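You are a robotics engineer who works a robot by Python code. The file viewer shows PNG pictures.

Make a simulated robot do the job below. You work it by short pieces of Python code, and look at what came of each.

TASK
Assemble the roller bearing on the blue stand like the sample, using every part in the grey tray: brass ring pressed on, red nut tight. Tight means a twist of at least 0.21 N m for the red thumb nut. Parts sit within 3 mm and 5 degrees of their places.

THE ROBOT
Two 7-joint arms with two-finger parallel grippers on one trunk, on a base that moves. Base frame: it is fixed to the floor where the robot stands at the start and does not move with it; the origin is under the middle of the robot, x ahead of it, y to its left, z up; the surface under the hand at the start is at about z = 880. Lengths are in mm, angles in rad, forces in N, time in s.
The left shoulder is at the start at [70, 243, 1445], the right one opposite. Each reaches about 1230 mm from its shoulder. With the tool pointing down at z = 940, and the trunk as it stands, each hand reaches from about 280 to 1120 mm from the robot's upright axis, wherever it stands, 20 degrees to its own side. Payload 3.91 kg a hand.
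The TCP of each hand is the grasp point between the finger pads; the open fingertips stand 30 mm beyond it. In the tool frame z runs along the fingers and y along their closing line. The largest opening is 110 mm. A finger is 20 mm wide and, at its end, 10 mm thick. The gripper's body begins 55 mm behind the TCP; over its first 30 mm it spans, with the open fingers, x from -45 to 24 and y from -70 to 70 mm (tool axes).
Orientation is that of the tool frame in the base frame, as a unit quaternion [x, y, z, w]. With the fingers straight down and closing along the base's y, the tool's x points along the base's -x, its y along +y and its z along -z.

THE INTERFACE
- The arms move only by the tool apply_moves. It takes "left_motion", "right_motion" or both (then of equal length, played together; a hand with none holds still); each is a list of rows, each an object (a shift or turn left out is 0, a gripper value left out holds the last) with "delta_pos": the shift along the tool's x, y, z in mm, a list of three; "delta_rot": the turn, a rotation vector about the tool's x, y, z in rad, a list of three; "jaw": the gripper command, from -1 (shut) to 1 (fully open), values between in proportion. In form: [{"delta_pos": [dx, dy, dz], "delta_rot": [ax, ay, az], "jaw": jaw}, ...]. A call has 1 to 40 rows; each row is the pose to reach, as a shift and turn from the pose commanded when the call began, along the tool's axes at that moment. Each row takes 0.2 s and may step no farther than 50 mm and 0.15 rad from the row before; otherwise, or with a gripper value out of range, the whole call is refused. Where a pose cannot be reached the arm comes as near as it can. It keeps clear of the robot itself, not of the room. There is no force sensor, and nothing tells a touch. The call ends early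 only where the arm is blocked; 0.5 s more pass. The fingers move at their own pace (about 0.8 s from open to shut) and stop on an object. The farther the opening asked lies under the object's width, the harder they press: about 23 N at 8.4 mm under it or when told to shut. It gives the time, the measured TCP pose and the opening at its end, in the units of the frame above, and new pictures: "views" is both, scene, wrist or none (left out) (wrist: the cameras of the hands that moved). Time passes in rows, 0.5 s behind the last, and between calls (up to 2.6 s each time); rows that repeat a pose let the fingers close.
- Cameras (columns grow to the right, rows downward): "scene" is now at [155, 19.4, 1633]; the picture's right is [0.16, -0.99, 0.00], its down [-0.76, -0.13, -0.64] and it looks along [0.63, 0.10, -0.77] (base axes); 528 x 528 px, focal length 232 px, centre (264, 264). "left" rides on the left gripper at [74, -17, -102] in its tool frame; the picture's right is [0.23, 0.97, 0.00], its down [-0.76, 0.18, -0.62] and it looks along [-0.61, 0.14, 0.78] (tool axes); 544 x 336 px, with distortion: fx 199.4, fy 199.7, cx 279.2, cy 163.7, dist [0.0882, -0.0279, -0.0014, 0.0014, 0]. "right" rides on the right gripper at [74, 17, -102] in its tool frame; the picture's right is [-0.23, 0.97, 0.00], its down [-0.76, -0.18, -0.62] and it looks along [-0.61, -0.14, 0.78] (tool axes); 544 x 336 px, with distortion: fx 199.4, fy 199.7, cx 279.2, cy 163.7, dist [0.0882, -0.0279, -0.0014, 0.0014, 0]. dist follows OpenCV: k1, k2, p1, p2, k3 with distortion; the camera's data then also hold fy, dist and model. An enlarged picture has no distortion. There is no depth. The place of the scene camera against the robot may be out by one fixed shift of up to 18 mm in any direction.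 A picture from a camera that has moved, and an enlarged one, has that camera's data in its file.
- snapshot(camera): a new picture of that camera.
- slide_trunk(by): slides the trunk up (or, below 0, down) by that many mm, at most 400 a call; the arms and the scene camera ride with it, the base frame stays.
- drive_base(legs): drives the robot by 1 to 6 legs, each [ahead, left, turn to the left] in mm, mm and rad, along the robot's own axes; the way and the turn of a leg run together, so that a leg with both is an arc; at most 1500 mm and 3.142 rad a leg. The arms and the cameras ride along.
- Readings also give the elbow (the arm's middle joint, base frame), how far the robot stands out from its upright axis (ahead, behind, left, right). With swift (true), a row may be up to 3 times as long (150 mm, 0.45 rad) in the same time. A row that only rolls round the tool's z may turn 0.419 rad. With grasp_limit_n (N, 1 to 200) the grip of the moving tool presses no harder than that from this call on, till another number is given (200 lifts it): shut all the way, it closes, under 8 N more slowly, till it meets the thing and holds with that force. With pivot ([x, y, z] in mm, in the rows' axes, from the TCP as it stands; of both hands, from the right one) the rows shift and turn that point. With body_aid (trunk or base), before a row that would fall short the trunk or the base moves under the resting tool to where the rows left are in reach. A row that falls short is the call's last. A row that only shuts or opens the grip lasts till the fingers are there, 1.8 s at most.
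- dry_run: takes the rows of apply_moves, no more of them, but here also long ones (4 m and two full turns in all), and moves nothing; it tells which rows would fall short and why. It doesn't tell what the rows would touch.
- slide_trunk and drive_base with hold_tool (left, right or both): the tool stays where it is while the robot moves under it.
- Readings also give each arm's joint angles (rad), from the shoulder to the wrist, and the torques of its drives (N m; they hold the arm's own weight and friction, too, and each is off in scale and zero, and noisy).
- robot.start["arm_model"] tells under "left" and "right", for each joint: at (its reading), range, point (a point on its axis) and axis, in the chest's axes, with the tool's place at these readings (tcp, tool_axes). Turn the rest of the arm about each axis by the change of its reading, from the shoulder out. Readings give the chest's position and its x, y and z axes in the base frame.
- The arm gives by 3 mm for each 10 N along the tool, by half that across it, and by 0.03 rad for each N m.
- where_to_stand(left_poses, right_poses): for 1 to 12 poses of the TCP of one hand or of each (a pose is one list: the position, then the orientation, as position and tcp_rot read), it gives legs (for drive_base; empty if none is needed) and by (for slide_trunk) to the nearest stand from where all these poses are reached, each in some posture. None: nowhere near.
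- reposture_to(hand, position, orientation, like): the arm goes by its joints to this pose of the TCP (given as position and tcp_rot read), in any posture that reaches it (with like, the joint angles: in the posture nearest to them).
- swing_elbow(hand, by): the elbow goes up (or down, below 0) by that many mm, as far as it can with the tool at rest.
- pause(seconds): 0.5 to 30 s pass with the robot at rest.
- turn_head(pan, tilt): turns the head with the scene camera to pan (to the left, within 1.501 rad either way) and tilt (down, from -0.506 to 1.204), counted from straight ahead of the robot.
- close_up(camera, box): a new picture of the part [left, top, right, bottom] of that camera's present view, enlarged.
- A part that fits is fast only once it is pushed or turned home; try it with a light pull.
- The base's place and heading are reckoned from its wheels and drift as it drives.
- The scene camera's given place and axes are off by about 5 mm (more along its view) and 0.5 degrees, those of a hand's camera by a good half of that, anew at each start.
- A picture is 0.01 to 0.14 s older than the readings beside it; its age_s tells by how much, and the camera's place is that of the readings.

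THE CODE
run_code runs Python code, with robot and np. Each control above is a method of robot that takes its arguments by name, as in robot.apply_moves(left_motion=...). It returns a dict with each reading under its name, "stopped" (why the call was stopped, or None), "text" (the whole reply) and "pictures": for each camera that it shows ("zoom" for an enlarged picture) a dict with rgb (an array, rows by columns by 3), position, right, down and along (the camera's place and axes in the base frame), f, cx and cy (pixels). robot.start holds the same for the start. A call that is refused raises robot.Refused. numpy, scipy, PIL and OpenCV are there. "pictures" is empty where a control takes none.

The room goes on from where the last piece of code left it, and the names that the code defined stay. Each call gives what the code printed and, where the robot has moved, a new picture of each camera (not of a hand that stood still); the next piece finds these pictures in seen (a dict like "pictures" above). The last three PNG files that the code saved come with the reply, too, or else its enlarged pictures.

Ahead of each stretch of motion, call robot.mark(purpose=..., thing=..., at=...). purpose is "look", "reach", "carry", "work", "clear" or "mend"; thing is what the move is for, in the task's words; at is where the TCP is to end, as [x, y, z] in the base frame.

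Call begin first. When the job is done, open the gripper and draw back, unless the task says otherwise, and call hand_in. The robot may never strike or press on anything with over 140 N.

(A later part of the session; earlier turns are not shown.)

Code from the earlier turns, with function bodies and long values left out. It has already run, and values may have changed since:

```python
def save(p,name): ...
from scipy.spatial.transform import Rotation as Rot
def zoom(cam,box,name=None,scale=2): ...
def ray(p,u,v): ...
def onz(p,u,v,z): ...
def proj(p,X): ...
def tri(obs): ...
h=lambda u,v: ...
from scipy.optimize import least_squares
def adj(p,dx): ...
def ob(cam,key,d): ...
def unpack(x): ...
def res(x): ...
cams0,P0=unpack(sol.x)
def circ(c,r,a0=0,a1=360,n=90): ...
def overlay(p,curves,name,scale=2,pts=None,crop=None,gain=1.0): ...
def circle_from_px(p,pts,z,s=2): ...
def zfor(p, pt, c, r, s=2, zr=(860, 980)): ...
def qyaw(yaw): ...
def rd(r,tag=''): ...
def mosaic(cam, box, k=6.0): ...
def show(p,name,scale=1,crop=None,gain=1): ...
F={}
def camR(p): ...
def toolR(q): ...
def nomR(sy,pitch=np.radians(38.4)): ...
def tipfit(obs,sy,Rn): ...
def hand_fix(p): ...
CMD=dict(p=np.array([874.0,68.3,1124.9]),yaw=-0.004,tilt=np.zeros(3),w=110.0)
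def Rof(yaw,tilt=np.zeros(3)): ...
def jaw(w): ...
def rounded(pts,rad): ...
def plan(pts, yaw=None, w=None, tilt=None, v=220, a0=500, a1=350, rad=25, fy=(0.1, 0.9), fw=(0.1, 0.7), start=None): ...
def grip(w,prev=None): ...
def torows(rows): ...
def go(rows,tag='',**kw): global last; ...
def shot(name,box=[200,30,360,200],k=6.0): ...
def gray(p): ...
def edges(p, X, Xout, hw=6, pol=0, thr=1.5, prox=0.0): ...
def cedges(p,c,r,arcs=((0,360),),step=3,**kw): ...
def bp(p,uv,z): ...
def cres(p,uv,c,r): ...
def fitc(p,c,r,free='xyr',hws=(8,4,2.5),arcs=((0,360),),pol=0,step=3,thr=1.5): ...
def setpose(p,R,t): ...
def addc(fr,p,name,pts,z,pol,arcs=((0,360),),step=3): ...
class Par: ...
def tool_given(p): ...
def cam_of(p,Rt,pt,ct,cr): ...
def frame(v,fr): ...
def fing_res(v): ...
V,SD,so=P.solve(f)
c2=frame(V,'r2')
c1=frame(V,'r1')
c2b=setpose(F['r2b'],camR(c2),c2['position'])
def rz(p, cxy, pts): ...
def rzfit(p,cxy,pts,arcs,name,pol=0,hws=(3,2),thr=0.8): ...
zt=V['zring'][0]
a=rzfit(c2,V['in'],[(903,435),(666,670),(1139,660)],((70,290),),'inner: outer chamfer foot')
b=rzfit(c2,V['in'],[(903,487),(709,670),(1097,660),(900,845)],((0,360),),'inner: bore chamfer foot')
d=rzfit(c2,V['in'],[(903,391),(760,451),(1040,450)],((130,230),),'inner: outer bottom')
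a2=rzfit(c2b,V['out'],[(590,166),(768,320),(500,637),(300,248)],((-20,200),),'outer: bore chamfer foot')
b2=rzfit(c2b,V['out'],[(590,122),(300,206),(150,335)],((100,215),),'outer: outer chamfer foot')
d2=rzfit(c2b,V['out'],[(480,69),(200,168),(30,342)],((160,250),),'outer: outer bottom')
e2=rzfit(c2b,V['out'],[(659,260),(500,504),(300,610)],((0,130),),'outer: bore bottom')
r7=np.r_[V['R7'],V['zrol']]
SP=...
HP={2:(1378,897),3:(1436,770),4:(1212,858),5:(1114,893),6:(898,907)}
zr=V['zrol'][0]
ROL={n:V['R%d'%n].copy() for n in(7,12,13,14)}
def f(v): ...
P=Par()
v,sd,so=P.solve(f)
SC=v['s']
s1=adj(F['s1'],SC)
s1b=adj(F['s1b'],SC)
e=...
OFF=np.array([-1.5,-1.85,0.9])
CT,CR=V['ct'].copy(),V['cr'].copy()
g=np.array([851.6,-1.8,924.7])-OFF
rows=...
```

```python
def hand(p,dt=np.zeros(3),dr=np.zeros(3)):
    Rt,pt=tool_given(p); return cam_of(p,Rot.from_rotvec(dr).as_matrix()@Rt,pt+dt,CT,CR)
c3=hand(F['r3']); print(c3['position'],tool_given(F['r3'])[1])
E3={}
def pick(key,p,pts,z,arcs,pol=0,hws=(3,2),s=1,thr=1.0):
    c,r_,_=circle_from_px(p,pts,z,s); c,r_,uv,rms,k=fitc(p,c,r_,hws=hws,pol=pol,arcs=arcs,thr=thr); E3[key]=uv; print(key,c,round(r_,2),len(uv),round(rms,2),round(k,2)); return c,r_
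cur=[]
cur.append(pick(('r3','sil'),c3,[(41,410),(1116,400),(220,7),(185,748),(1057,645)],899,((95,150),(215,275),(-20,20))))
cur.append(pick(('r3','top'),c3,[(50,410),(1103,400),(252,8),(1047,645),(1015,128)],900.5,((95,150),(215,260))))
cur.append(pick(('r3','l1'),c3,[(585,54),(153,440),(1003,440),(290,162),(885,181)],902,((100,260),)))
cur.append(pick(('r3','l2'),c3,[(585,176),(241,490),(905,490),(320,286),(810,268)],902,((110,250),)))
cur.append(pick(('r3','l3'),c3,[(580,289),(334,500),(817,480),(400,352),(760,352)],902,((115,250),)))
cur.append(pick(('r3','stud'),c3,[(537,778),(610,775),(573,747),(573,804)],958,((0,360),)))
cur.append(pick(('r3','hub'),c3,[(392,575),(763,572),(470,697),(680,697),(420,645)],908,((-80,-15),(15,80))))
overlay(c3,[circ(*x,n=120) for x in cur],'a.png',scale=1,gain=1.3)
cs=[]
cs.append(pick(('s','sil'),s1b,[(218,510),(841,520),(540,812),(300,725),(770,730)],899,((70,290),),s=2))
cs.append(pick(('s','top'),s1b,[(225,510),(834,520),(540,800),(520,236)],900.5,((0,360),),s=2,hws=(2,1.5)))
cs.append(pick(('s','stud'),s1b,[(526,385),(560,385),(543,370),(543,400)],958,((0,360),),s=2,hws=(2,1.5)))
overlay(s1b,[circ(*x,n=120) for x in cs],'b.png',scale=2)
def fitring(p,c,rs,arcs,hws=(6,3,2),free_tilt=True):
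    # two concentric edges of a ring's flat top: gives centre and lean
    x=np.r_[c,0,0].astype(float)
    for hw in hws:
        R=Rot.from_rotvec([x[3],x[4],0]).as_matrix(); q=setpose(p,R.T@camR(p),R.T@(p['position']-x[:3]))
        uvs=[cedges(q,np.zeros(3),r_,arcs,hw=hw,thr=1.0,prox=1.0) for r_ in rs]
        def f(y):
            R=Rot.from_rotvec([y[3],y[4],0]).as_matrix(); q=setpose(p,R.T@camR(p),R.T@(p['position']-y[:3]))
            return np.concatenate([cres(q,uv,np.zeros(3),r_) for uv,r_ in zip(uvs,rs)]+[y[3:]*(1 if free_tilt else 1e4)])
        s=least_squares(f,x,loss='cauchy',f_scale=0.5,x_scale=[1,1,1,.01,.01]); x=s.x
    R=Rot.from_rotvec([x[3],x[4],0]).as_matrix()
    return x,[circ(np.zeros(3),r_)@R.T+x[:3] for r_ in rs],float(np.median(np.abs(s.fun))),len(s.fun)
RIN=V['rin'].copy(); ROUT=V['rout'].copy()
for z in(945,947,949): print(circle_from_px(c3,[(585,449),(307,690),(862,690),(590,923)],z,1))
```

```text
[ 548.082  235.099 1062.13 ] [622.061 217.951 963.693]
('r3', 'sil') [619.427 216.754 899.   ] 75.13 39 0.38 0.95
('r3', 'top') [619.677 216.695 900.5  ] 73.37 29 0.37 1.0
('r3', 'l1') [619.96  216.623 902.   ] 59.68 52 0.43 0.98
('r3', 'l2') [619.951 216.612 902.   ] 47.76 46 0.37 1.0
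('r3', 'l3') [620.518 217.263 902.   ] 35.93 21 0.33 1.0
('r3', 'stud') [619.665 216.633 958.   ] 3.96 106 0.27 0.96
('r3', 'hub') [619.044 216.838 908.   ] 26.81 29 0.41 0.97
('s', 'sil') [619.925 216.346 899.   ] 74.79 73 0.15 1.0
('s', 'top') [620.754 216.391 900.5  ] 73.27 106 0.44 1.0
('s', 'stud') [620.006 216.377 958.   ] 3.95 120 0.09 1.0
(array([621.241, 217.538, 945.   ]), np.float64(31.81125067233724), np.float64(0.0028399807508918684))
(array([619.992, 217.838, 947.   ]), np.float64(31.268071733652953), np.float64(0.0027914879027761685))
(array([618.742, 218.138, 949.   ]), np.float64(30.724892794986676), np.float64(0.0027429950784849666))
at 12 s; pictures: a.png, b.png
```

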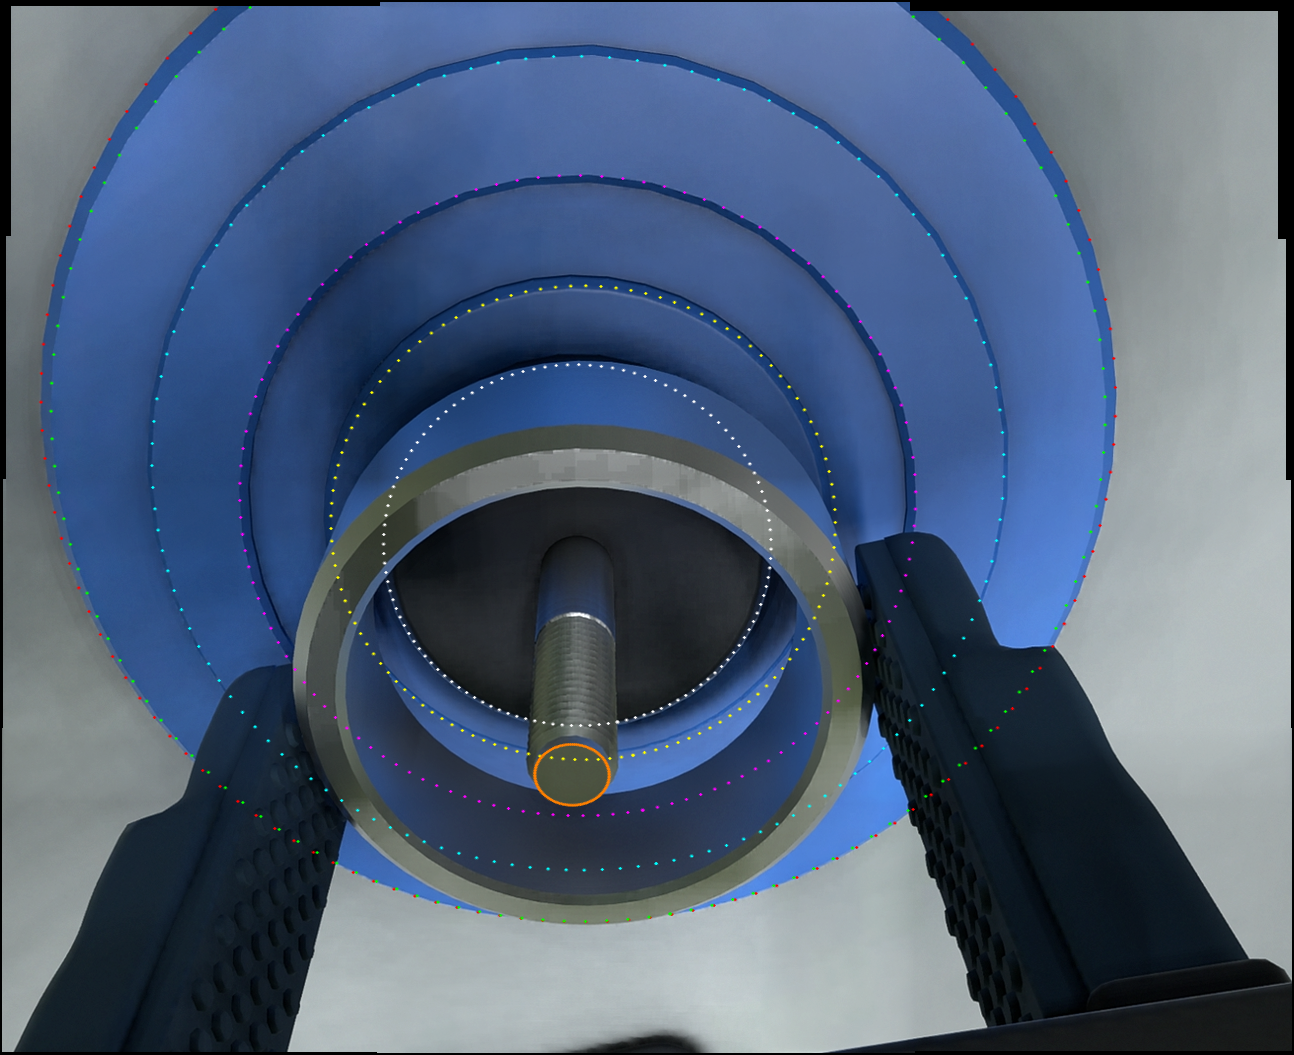

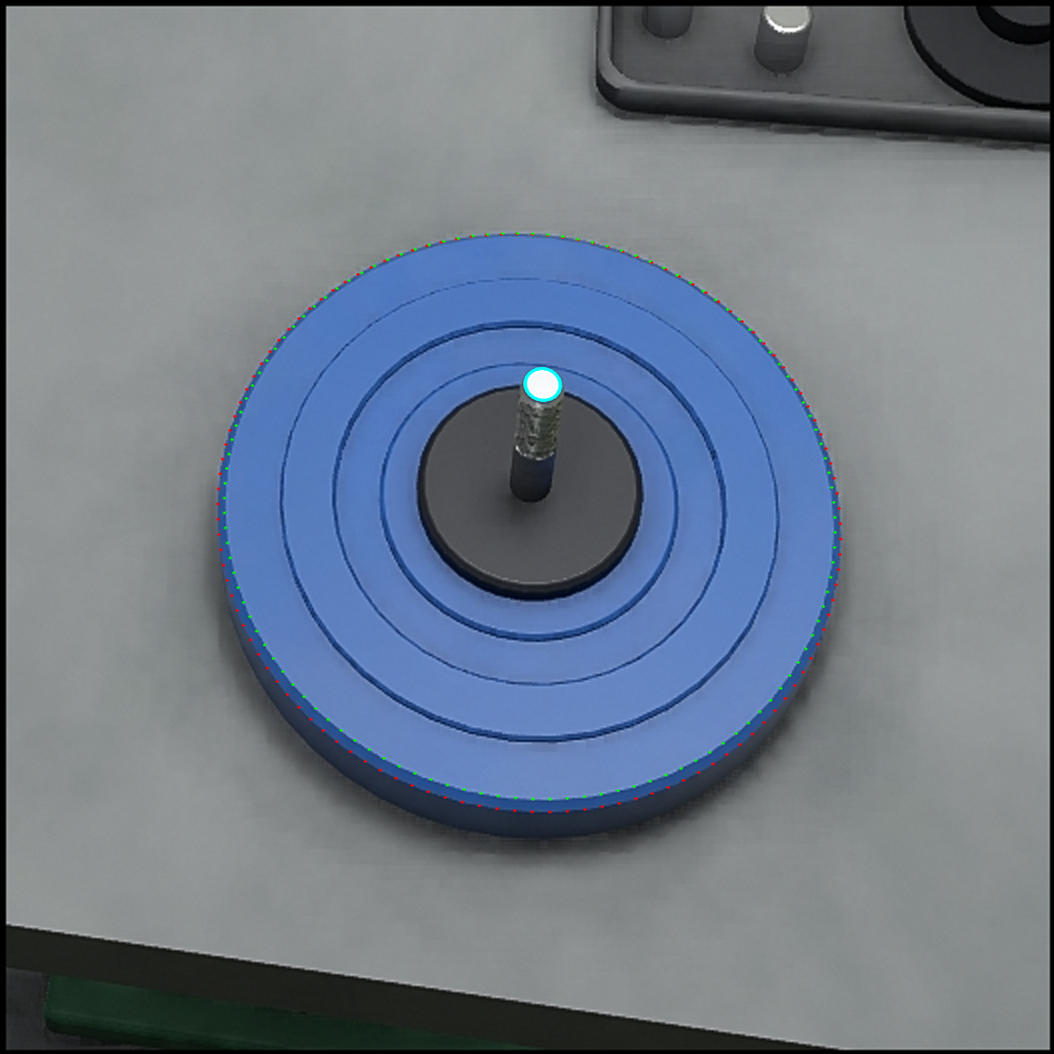

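```python
x,cv_,med,n=fitring(c3,[620.8,217.65,945.75],RIN,((0,360),)); print(x.round(4),med,n)
Rt,pt=tool_given(F['r3']); print('in tool',Rt.T@(x[:3]-pt))
# heights of the stand's circles from concentricity
def f(v):
    o=[]
    for k in('sil','top','l1','l2','l3','stud','hub'):
        z,r_=v[k]; o+=list(cres(c3,E3[('r3',k)],np.r_[v['c'],z],r_)/0.4)
    return np.array(o)
P=Par(); P.add('c',[619.5,216.7]); P.add('sil',[899,75],[10,0.001])
for k,a in dict(top=[900.5,73.3],l1=[902,59.6],l2=[902,47.7],l3=[902,36],stud=[958,4],hub=[908,26.8]).items(): P.add(k,a)
ST_,sd,so=P.solve(f); print(ST_)
b=rzfit(c3,x[:2],[(580,361),(420,410),(740,410)],((130,230),),'held ring bottom outer edge')
b2=rzfit(c3,x[:2],[(590,796),(400,690),(780,680)],((-70,70),),'held ring bore bottom')
overlay(c3,cv_+[circ(*b),circ(*b2)],'a.png',scale=1.5,crop=(400,480,1400,1420),gain=1.3)
zoom('scene',[258,295,304,341],'b.png')
```

```text
[620.672 217.614 946.057  -0.     -0.003] 0.13385662413929444 242
in tool [ 1.322 -0.268 17.643]
{'c': array([619.287, 216.779]), 'sil': array([899.277,  75.   ]), 'top': array([901.296,  72.999]), 'l1': array([903.419,  59.131]), 'l2': array([903.487,  47.328]), 'l3': array([902.643,  34.862]), 'stud': array([958.567,   3.939]), 'hub': array([907.539,  26.877])}
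held ring bottom outer edge z 923.75 r 33.38 33 0.15
held ring bore bottom z 923.19 r 27.37 41 0.2
at 12 s; pictures: a.png, b.png
```

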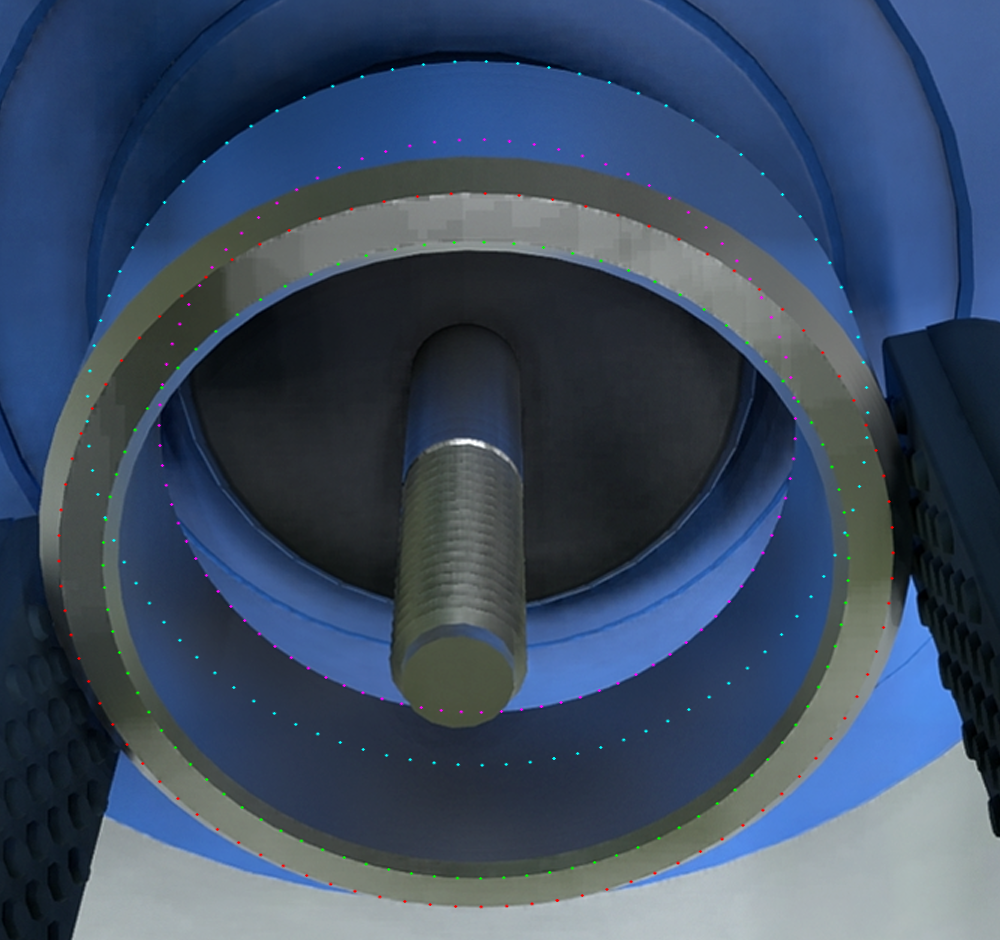

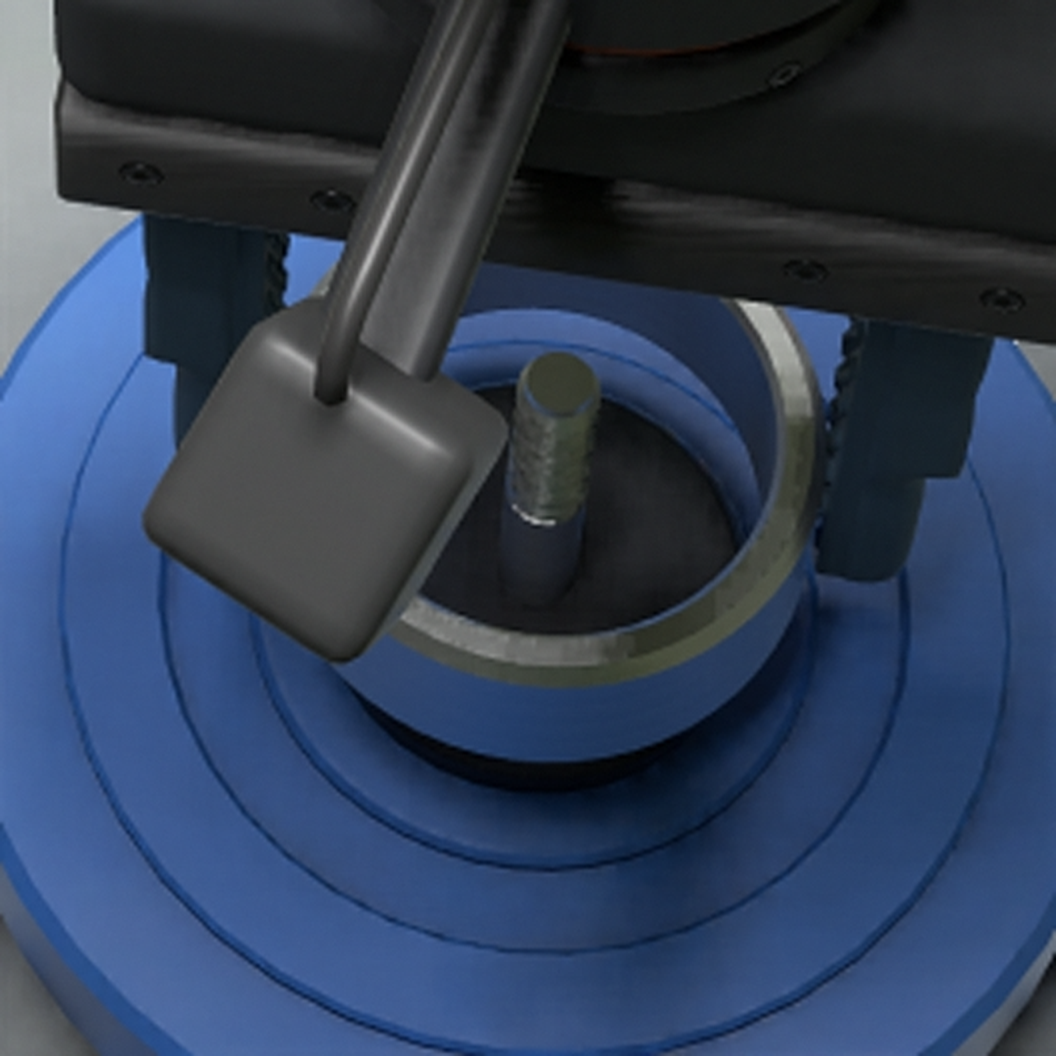

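```python
d=np.r_[ST_['c']-x[:2],0]
tgt=CMD['p']+d+[0,0,-19.0]
rows=plan([CMD['p']+d+[0,0,-5],tgt],rad=3,v=30,a0=150,a1=60); print(len(rows))
go(rows,'seat inner')
p=shot('r4',[170,0,410,200]); c4=hand(p)
STC={k:ST_[k].copy() for k in ST_ if k!='c'}; ZL=903.35   # seat height in this model
def fitstand(p,c,dz,keys=(('sil',((95,150),(210,265))),('top',((95,150),(210,265))),('l1',((105,255),)),('l2',((110,250),)),('stud',((0,360),))),hws=(10,4,2)):
    x=np.r_[c,dz].astype(float)
    for it,hw in enumerate(hws):
        ks=[k for k in keys if it>0 or k[0] in('stud','sil')]
        uvs=[cedges(p,np.r_[x[:2],STC[k][0]+x[2]],STC[k][1],arcs,hw=hw,thr=1.0,prox=0.7) for k,arcs in ks]
        s=least_squares(lambda y:np.concatenate([cres(p,uv,np.r_[y[:2],STC[k][0]+y[2]],STC[k][1]) for uv,(k,_) in zip(uvs,ks)]),x,loss='cauchy',f_scale=0.7); x=s.x
    return x,[circ(np.r_[x[:2],STC[k][0]+x[2]],STC[k][1],n=100) for k,_ in keys],float(np.median(np.abs(s.fun))),len(s.fun)
xs,cs,med,n=fitstand(c4,ST_['c'],0); print('stand',xs,med,n)
Rt,pt=tool_given(p); xr,cr_,med,n=fitring(c4,pt+Rt@[1.32,-0.27,17.64],RIN,((0,360),)); print('ring',xr.round(4),med,n,'in tool',Rt.T@(xr[:3]-pt),'rel',xr[:2]-xs[:2],xr[2]-24-ZL-xs[2])
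overlay(c4,cs+cr_,'a.png',scale=1)
```

```text
5
seat inner t 12.8 p [618.5, 217.7, 943.9] q [0.002, 1.0, 0.001, -0.002] w 66.4 stop None
   J [1.625, 0.38, -2.093, 2.25, 1.274, -1.152, 1.92] T [31.0, 4.52, 18.84, -0.27, 0.07, -0.74, 0.26] el [728.5, -224.9, 1353.8] ch [156.9, 195.5, 1340.3]
   cmd [620.615 217.316 942.1  ] 0.0 read-cmd [-2.115  0.384  1.8  ]
r4 cam-tcp - cmd [-0.555  0.077  4.217] rot [-0.     0.004 -0.003]
stand [619.194 217.47    0.766] 0.2933808516002629 288
ring [618.654 217.174 928.96    0.002  -0.001] 0.14896779422707096 232 in tool [ 1.339 -0.221 17.363] rel [-0.541 -0.296] 0.843926261384967
at 13 s; pictures: scene, right, a.png
```

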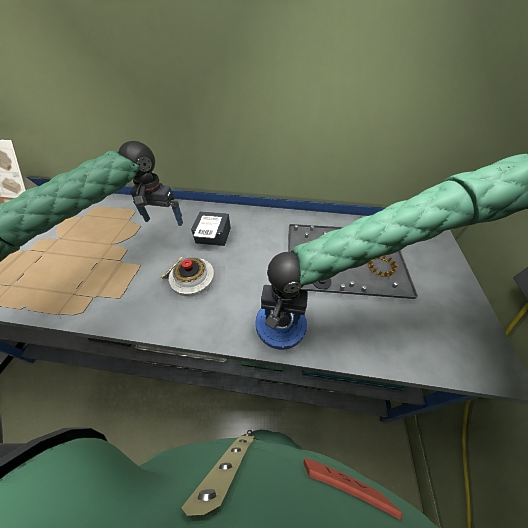

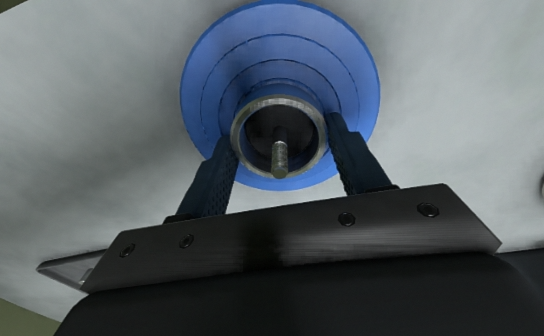

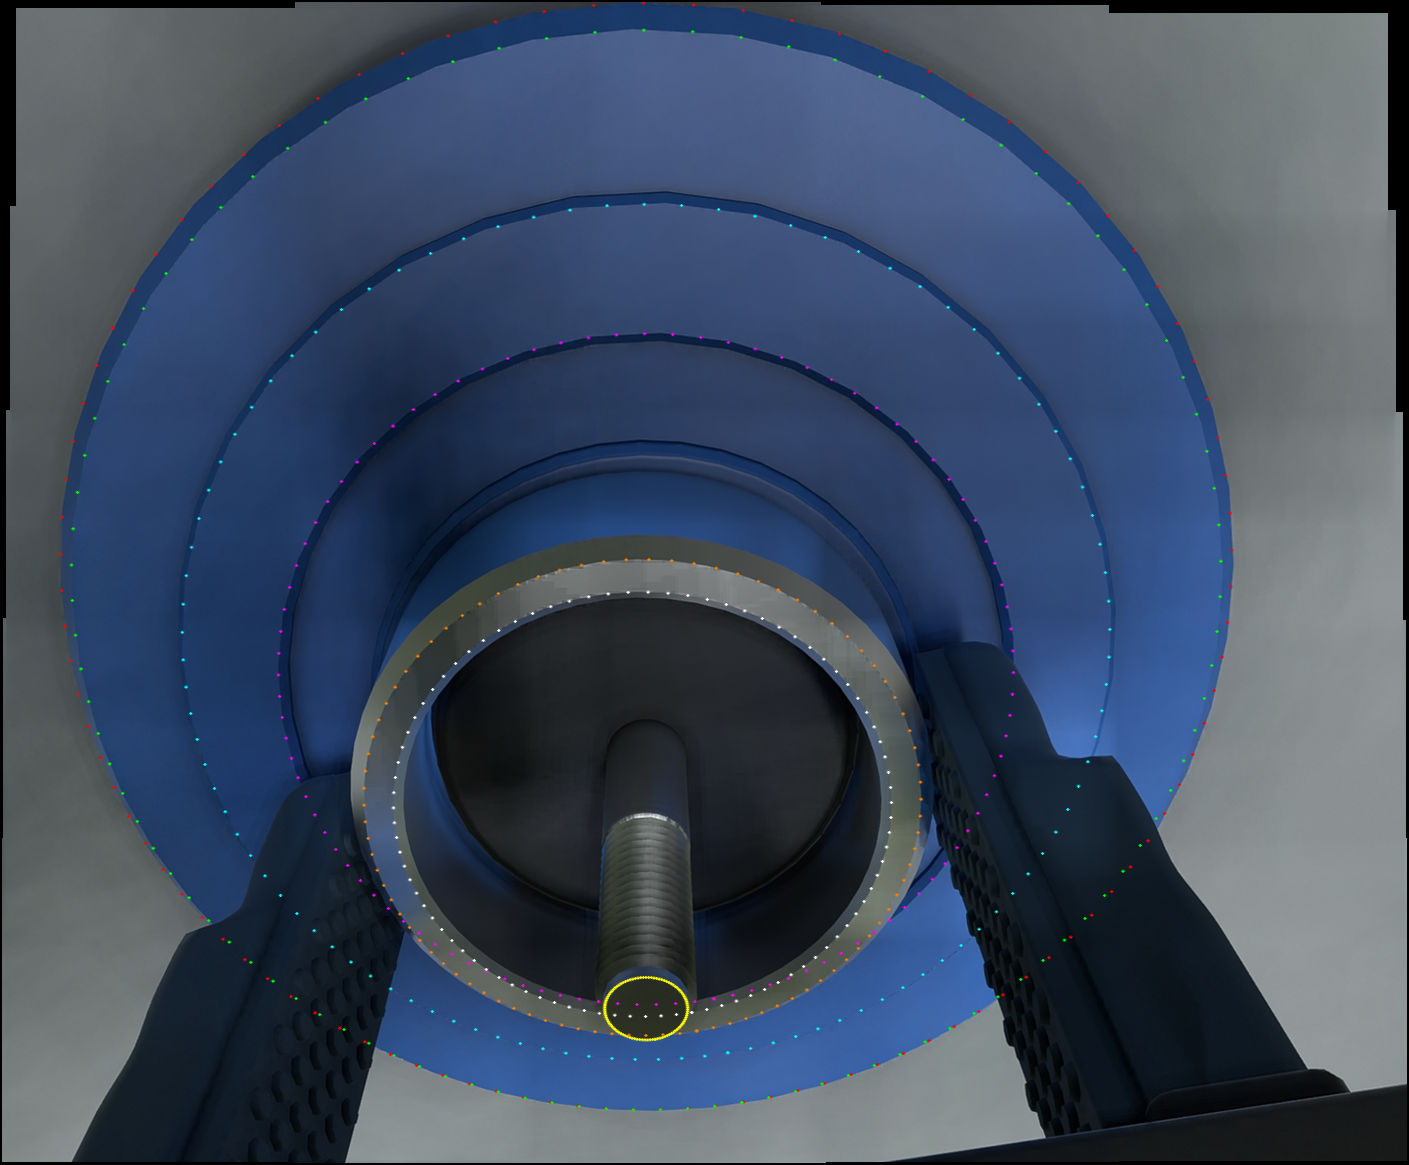

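```python
p=shot('r4b',[200,40,380,200]); c4b=hand(p)
xs2,cs,med,n=fitstand(c4b,xs[:2],xs[2]); print('stand',xs2,med,n)
xr2,cr_,med,n=fitring(c4b,xr[:3],RIN,((0,360),)); print('ring',xr2.round(4),med,n,'rel',xr2[:2]-xs2[:2],xr2[2]-24-ZL-xs2[2])
# cage in the first close view
for z in(887,888): print(z,circle_from_px(c1,[(333,560),(400,672),(500,709),(345,510)],z,1), circle_from_px(c1,[(420,435),(540,483),(624,630),(600,548)],z,1))
show(c1,'a.png',scale=3,crop=(720,1250,1950,2380),gain=1.5)
```

```text
r4b cam-tcp - cmd [-0.555  0.077  4.217] rot [-0.     0.004 -0.003]
stand [619.169 217.47    0.803] 0.22681512523961267 225
ring [618.677 217.176 928.928   0.001  -0.002] 0.14862815292548007 231 rel [-0.493 -0.294] 0.7749461503895986
887 (array([ 895.17 , -108.785,  887.   ]), np.float64(36.21494698568914), np.float64(0.15266019862905722)) (array([ 896.277, -110.459,  887.   ]), np.float64(46.19202985805416), np.float64(0.23126327226146515))
888 (array([ 894.886, -108.21 ,  888.   ]), np.float64(36.10729855755332), np.float64(0.15220641829569104)) (array([ 895.989, -109.879,  888.   ]), np.float64(46.054724689342876), np.float64(0.23057584538330644))
at 13 s; pictures: a.png
```

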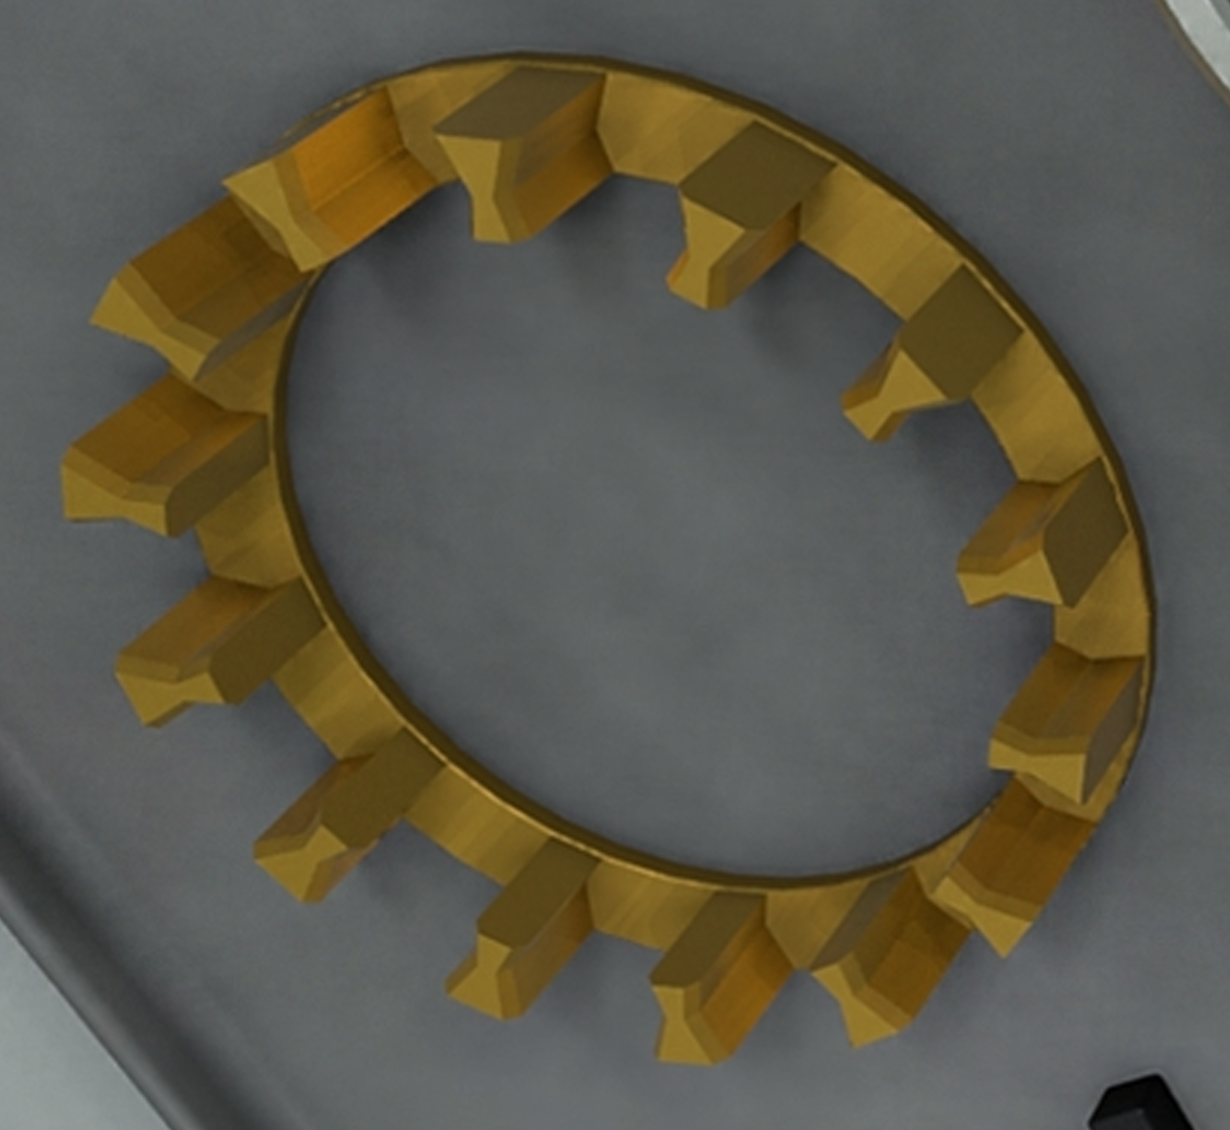

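```python
cv3=lambda u,v:np.array([(u+720)/3,(v+1250)/3])
top_o=[(437,136),(500,139),(680,193),(745,232),(447,990),(503,1019),(657,1058),(712,1063),(62,466),(64,518),(117,673),(150,725),(1044,548),(1063,603),(1083,755),(1082,802),(255,858),(303,901)]
top_i=[(474,240),(507,242),(478,934),(508,946),(652,985),(686,989),(165,505),(166,534),(208,673),(223,700),(958,571),(972,603),(990,740),(990,765)]
base_o=[(516,68),(605,74),(757,122),(835,166),(963,266),(1022,330),(1100,460),(1127,530)]
STEP=2*np.pi/14
def corner_res(p,pts,c,z,th,r_,w):
    o=[]
    for uv in pts:
        X=onz(p,*uv,z)[:2]-c; a=np.arctan2(X[1],X[0]); k=np.round((a-th)/STEP); b=th+k*STEP
        o+=[X@[np.cos(b),np.sin(b)]-r_,abs(X@[-np.sin(b),np.cos(b)])-w]
    return o
best=None
for th0 in np.arange(0,STEP,0.1):
    f=lambda x:np.array(corner_res(c1,[cv3(*q) for q in top_o],x[:2],x[2],x[3],x[4],x[5])+corner_res(c1,[cv3(*q) for q in top_i],x[:2],x[2],x[3],x[6],x[7])+corner_res(c1,[cv3(*q) for q in base_o],x[:2],887,x[3],x[4],x[8]))
    s=least_squares(f,[895.5,-109.5,908,th0,44.5,3.5,37,2,4.2])
    if best is None or s.cost<best.cost: best=s
print(best.x,np.abs(best.fun).max(),np.degrees(best.x[3]%STEP)); CG=best.x
```

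```text
[ 896.393 -110.647  906.723    0.131   45.161    2.677   36.653    1.45     3.642] 0.4158336850611448 7.5072652065402545
at 13 s; pictures: none, as the robot has not moved
```

```python
OFF=np.array([-0.8,-1.0,1.5])
robot.mark(purpose='clear',thing='inner ring',at=[620,217,1000])
p0=CMD['p'].copy(); hv=np.array([896.4,-110.6,960])-OFF
rows=grip(82)
rr=plan([p0+[0,0,68],[hv[0]-50,hv[1]+60,1000],hv],rad=[28,45],yaw=-0.094,w=108,fy=(0.3,0.9),fw=(0.35,1),start=rows[-1])
rows+=rr; print(len(rows),[tuple(s['p'].round()) for s in rows[:6]])
robot.mark(purpose='reach',thing='cage',at=[896.4,-110.6,923])
go(rows,'hover cage')
p=shot('r5',[190,20,380,190]); show(p,'a.png',gain=1.3)
F['r5b']=mosaic('right',[370,0,544,190]); F['r5b']['rd']=last;F['r5b']['cmd']=dict(CMD); show(F['r5b'],'b.png',gain=1.2)
F['s2']=mosaic('scene',[250,292,312,354]); show(F['s2'],'c.png',2)
```

```text
15 [(np.float64(621.0), np.float64(217.0), np.float64(942.0)), (np.float64(621.0), np.float64(217.0), np.float64(953.0)), (np.float64(621.0), np.float64(217.0), np.float64(984.0)), (np.float64(638.0), np.float64(196.0), np.float64(1009.0)), (np.float64(666.0), np.float64(163.0), np.float64(1008.0)), (np.float64(694.0), np.float64(131.0), np.float64(1007.0))]
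hover cage t 16.6 p [894.8, -110.9, 960.4] q [0.047, 0.999, 0.002, -0.003] w 107.4 stop None
   J [1.721, 0.871, -2.135, 1.819, 1.559, -1.108, 1.016] T [37.19, -0.57, 29.44, -3.94, -0.08, -0.08, 0.33] el [584.0, -447.8, 1379.1] ch [157.7, 192.0, 1341.7]
   cmd [ 897.2 -109.6  958.5] -0.094 read-cmd [-2.4 -1.3  1.9]
r5 cam-tcp - cmd [-3.076 -1.112  3.104] rot [ 0.003  0.006 -0.002]
at 17 s; pictures: scene, right, a.png, b.png, c.png
```

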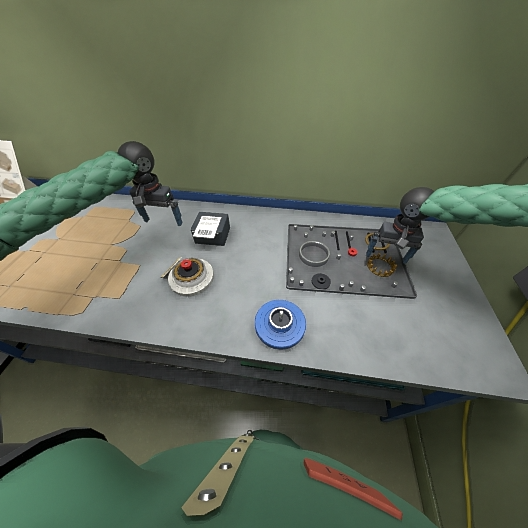

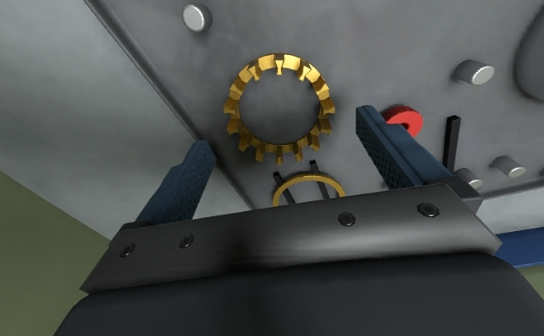

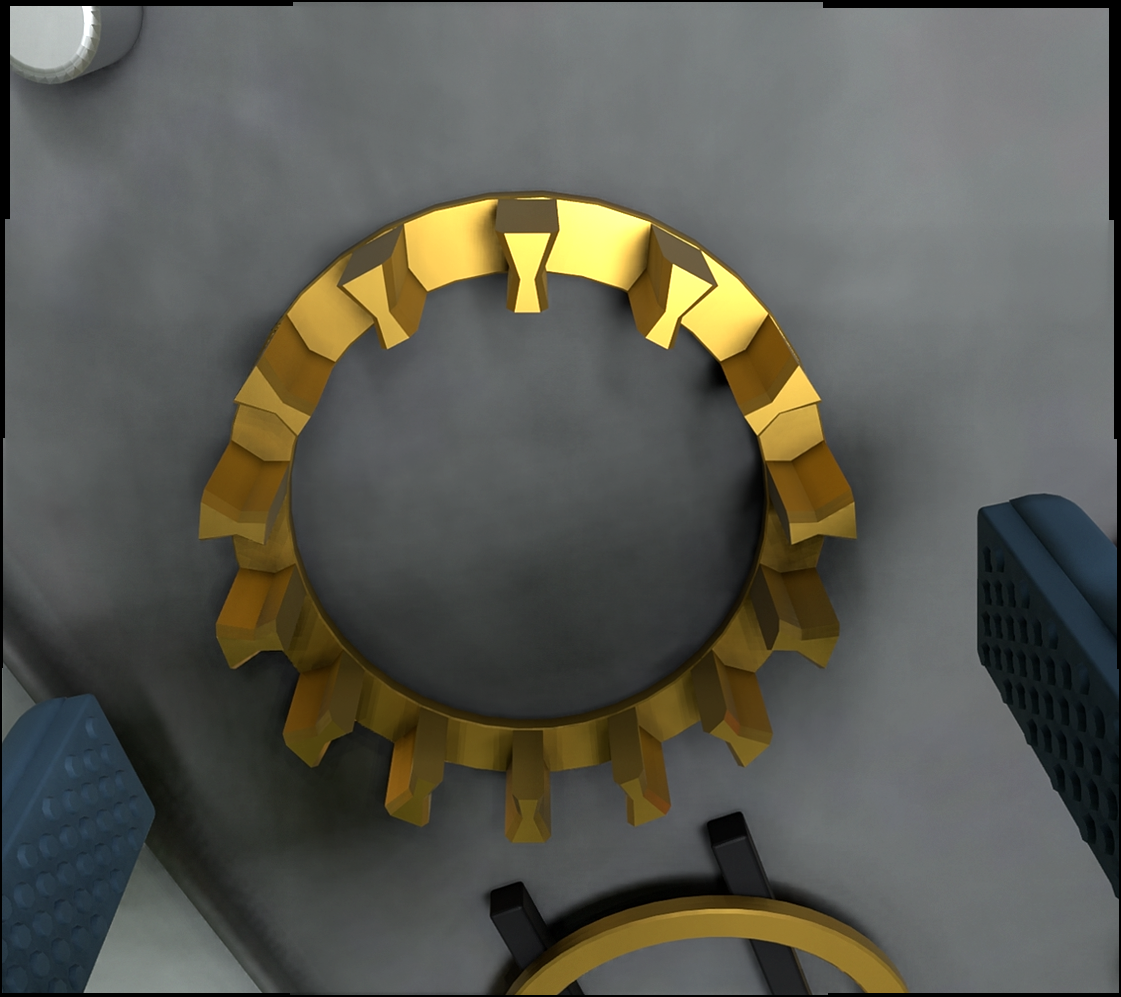

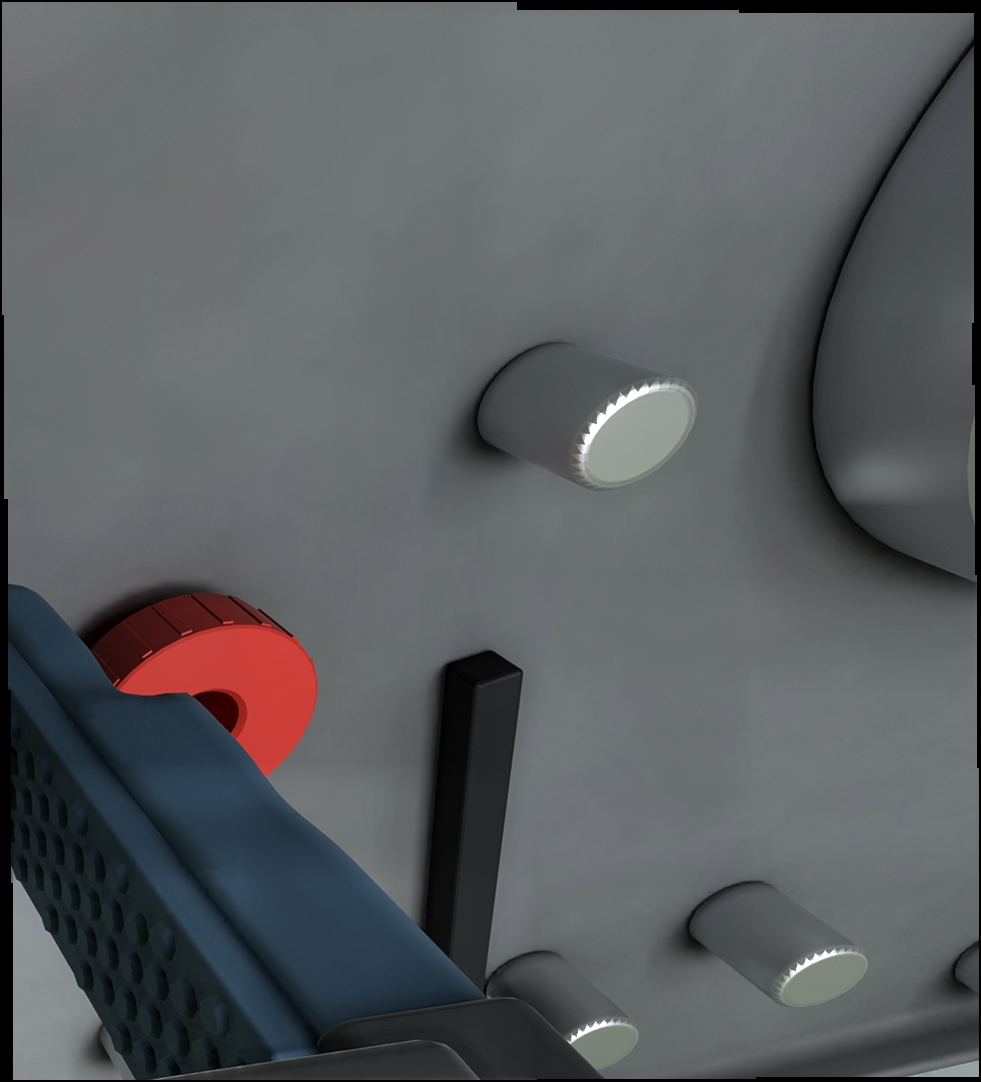

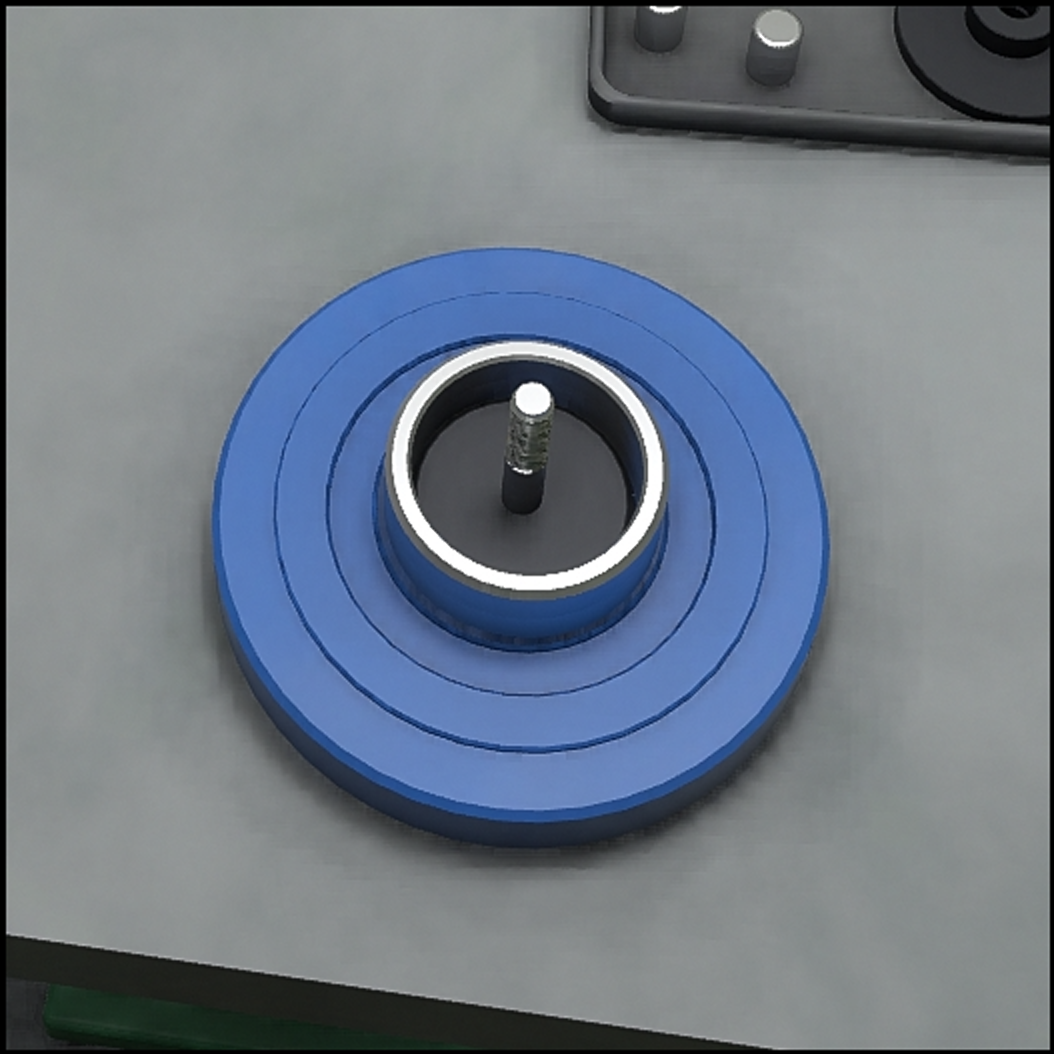

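```python
c5=hand(F['r5'])
to=[(504,233),(550,233),(344,288),(380,266),(676,266),(712,288),(199,538),(856,537),(235,668),(822,668),(314,766),(744,766),(514,842),(543,842),(235,402),(821,402),(422,826),(635,826)]
ti=[(516,312),(540,312),(387,348),(408,337),(647,337),(668,348),(264,544),(792,543),(296,436),(760,436)]
tm=[(519,279),(535,279)]
bo=[(496,199),(557,199),(404,224),(651,223),(288,315),(768,314),(231,440),(823,440),(242,568),(815,567)]
bm=[(409,266),(646,266),(305,347),(750,346),(266,457),(789,456)]
bi=[(427,291),(629,291),(335,361),(721,361),(291,461),(765,460),(513,729),(543,729)]
def f(x):
    c=x[:2];th=x[3]
    return np.array(corner_res(c5,to,c,x[2],th,x[4],x[5])+corner_res(c5,ti,c,x[2],th,x[6],x[7])+corner_res(c5,tm,c,x[2],th,x[8],x[9])+corner_res(c5,bo,c,887.5,th,x[4],x[10])+corner_res(c5,bm,c,887.5,th,x[8],x[11])+corner_res(c5,bi,c,887.5,th,x[6],x[12]))
s=least_squares(f,[896,-110,907,0.131,45.2,2.7,36.6,1.45,40,1,3.6,1.9,2.3],loss='soft_l1',f_scale=0.15); print(s.x,np.abs(s.fun).max(),np.std(s.fun)); X5=s.x
print(rzfit(c5,X5[:2],[(528,191),(400,222),(655,220),(290,307)],((140,230),),'cage base outer'),rzfit(c5,X5[:2],[(528,718),(292,490),(764,490),(400,677)],((-70,80),),'cage base inner'))
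def post_poly(c,z,th,k,dims):
    ro,wo,ri,wi,rm,wm=dims; b=th+k*STEP; e=np.array([np.cos(b),np.sin(b)]); t=np.array([-e[1],e[0]])
    return np.array([np.r_[c+r_*e+w*t,z] for r_,w in[(ro,-wo),(ro,wo),(rm,wm),(ri,wi),(ri,-wi),(rm,-wm)]])
def cage_curves(c,z,th,dims,n=4):
    o=[]
    for k in range(14):
        q=post_poly(c,z,th,k,dims); o+=[q[i]+(q[(i+1)%6]-q[i])*t for i in range(6) for t in np.arange(n)/n]
    return np.array(o)
overlay(c5,[cage_curves(X5[:2],X5[2],X5[3],X5[4:10]),cage_curves(X5[:2],887.5,X5[3],[X5[4],X5[10],X5[6],X5[12],X5[8],X5[11]])],'a.png',scale=2,crop=(350,340,1750,1720),gain=1.2)
```

```text
[ 893.944 -110.911  907.96     0.131   44.91     2.638   36.449    1.492   40.146    0.948    3.68     1.798    2.477] 0.6234732963105216 0.18129686461802014
cage base outer z 883.36 r 45.26 21 0.37
cage base inner z 886.09 r 35.34 44 0.54
(array([ 893.944, -110.911,  883.356]), np.float64(45.25621005704822)) (array([ 893.944, -110.911,  886.09 ]), np.float64(35.33500355838997))
at 17 s; pictures: a.png
```

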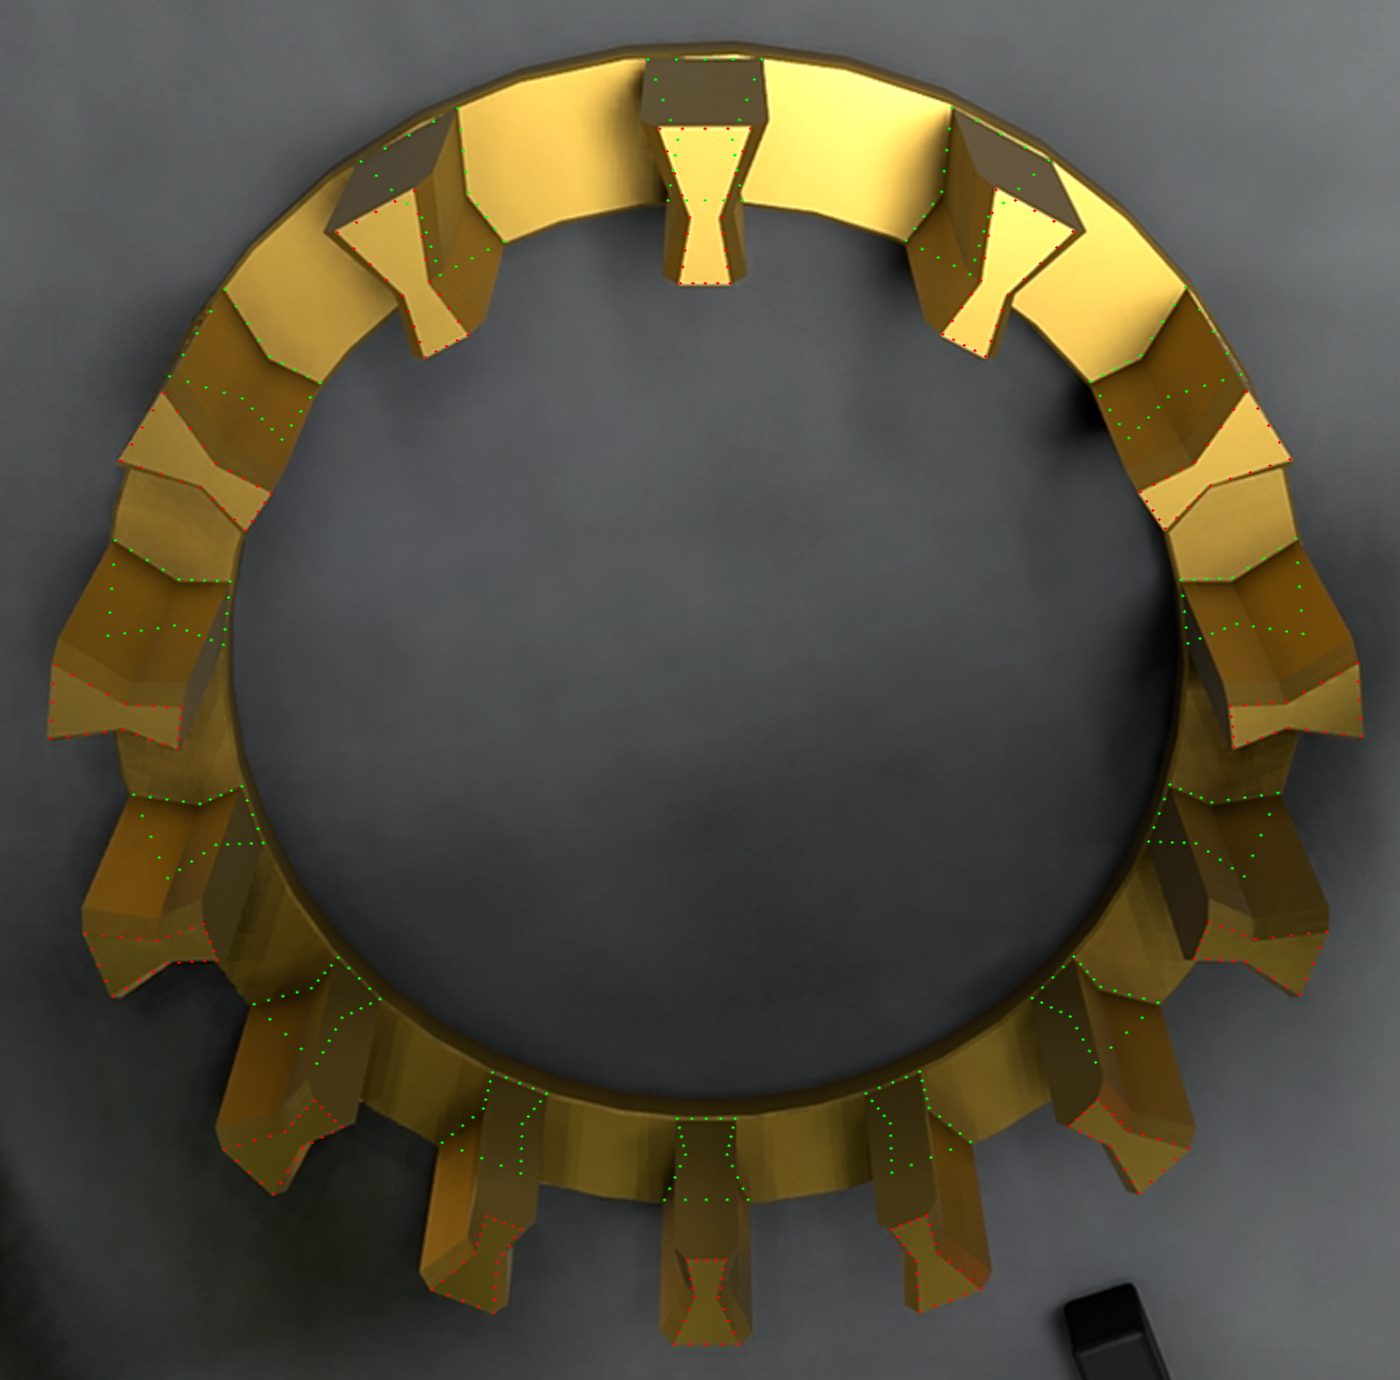

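```python
g=CMD['p']+[0.25,-0.3,-37.6]
rows=plan([g],a0=350,a1=200); rows+=grip(108,rows); rows+=grip(0,rows)
go(rows,'grip cage',grasp_limit_n=8)
p=shot('r6',[190,60,380,200]); show(p,'b.png',gain=1.3)
if 88<last['right_width']<92:
    # the stand's axis in commanded coordinates, from the inner ring's seating
    hv=np.array([622.0,218.0,952.0])
    robot.mark(purpose='carry',thing='cage',at=[620,217,941])
    rows=plan([g+[0,0,55],[hv[0]+70,hv[1]-80,1014],[hv[0],hv[1],1014],hv],rad=[30,40,22],a0=350,a1=200)
    print(len(rows)); go(rows,'cage over stand')
    p=shot('r7',[170,0,400,200]); show(p,'a.png',gain=1.2)
```

```text
grip cage t 19.4 p [896.8, -111.5, 920.9] q [0.048, 0.999, 0.0, -0.002] w 90.4 stop None
   J [1.679, 0.848, -2.154, 1.785, 1.529, -1.061, 1.021] T [37.06, 0.35, 27.64, -4.06, -0.27, -0.07, 0.41] el [596.3, -439.6, 1360.4] ch [157.7, 191.5, 1340.9]
   cmd [ 897.45 -109.9   920.9 ] -0.094 read-cmd [-0.65 -1.6   0.  ]
r6 cam-tcp - cmd [-0.285  0.244  2.03 ] rot [ 0.     0.004 -0.001]
17
cage over stand t 23.2 p [622.0, 218.6, 953.6] q [0.048, 0.999, 0.0, -0.002] w 90.4 stop None
   J [1.639, 0.384, -2.084, 2.253, 1.293, -1.155, 2.004] T [36.0, 2.86, 25.79, -0.1, -0.3, 0.02, 0.34] el [727.5, -226.5, 1358.6] ch [156.9, 195.2, 1341.0]
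   cmd [622. 218. 952.] -0.094 read-cmd [0.  0.6 1.6]
r7 cam-tcp - cmd [1.076 0.934 3.316] rot [-0.     0.004  0.   ]
at 23 s; pictures: scene, right, b.png, a.png
```

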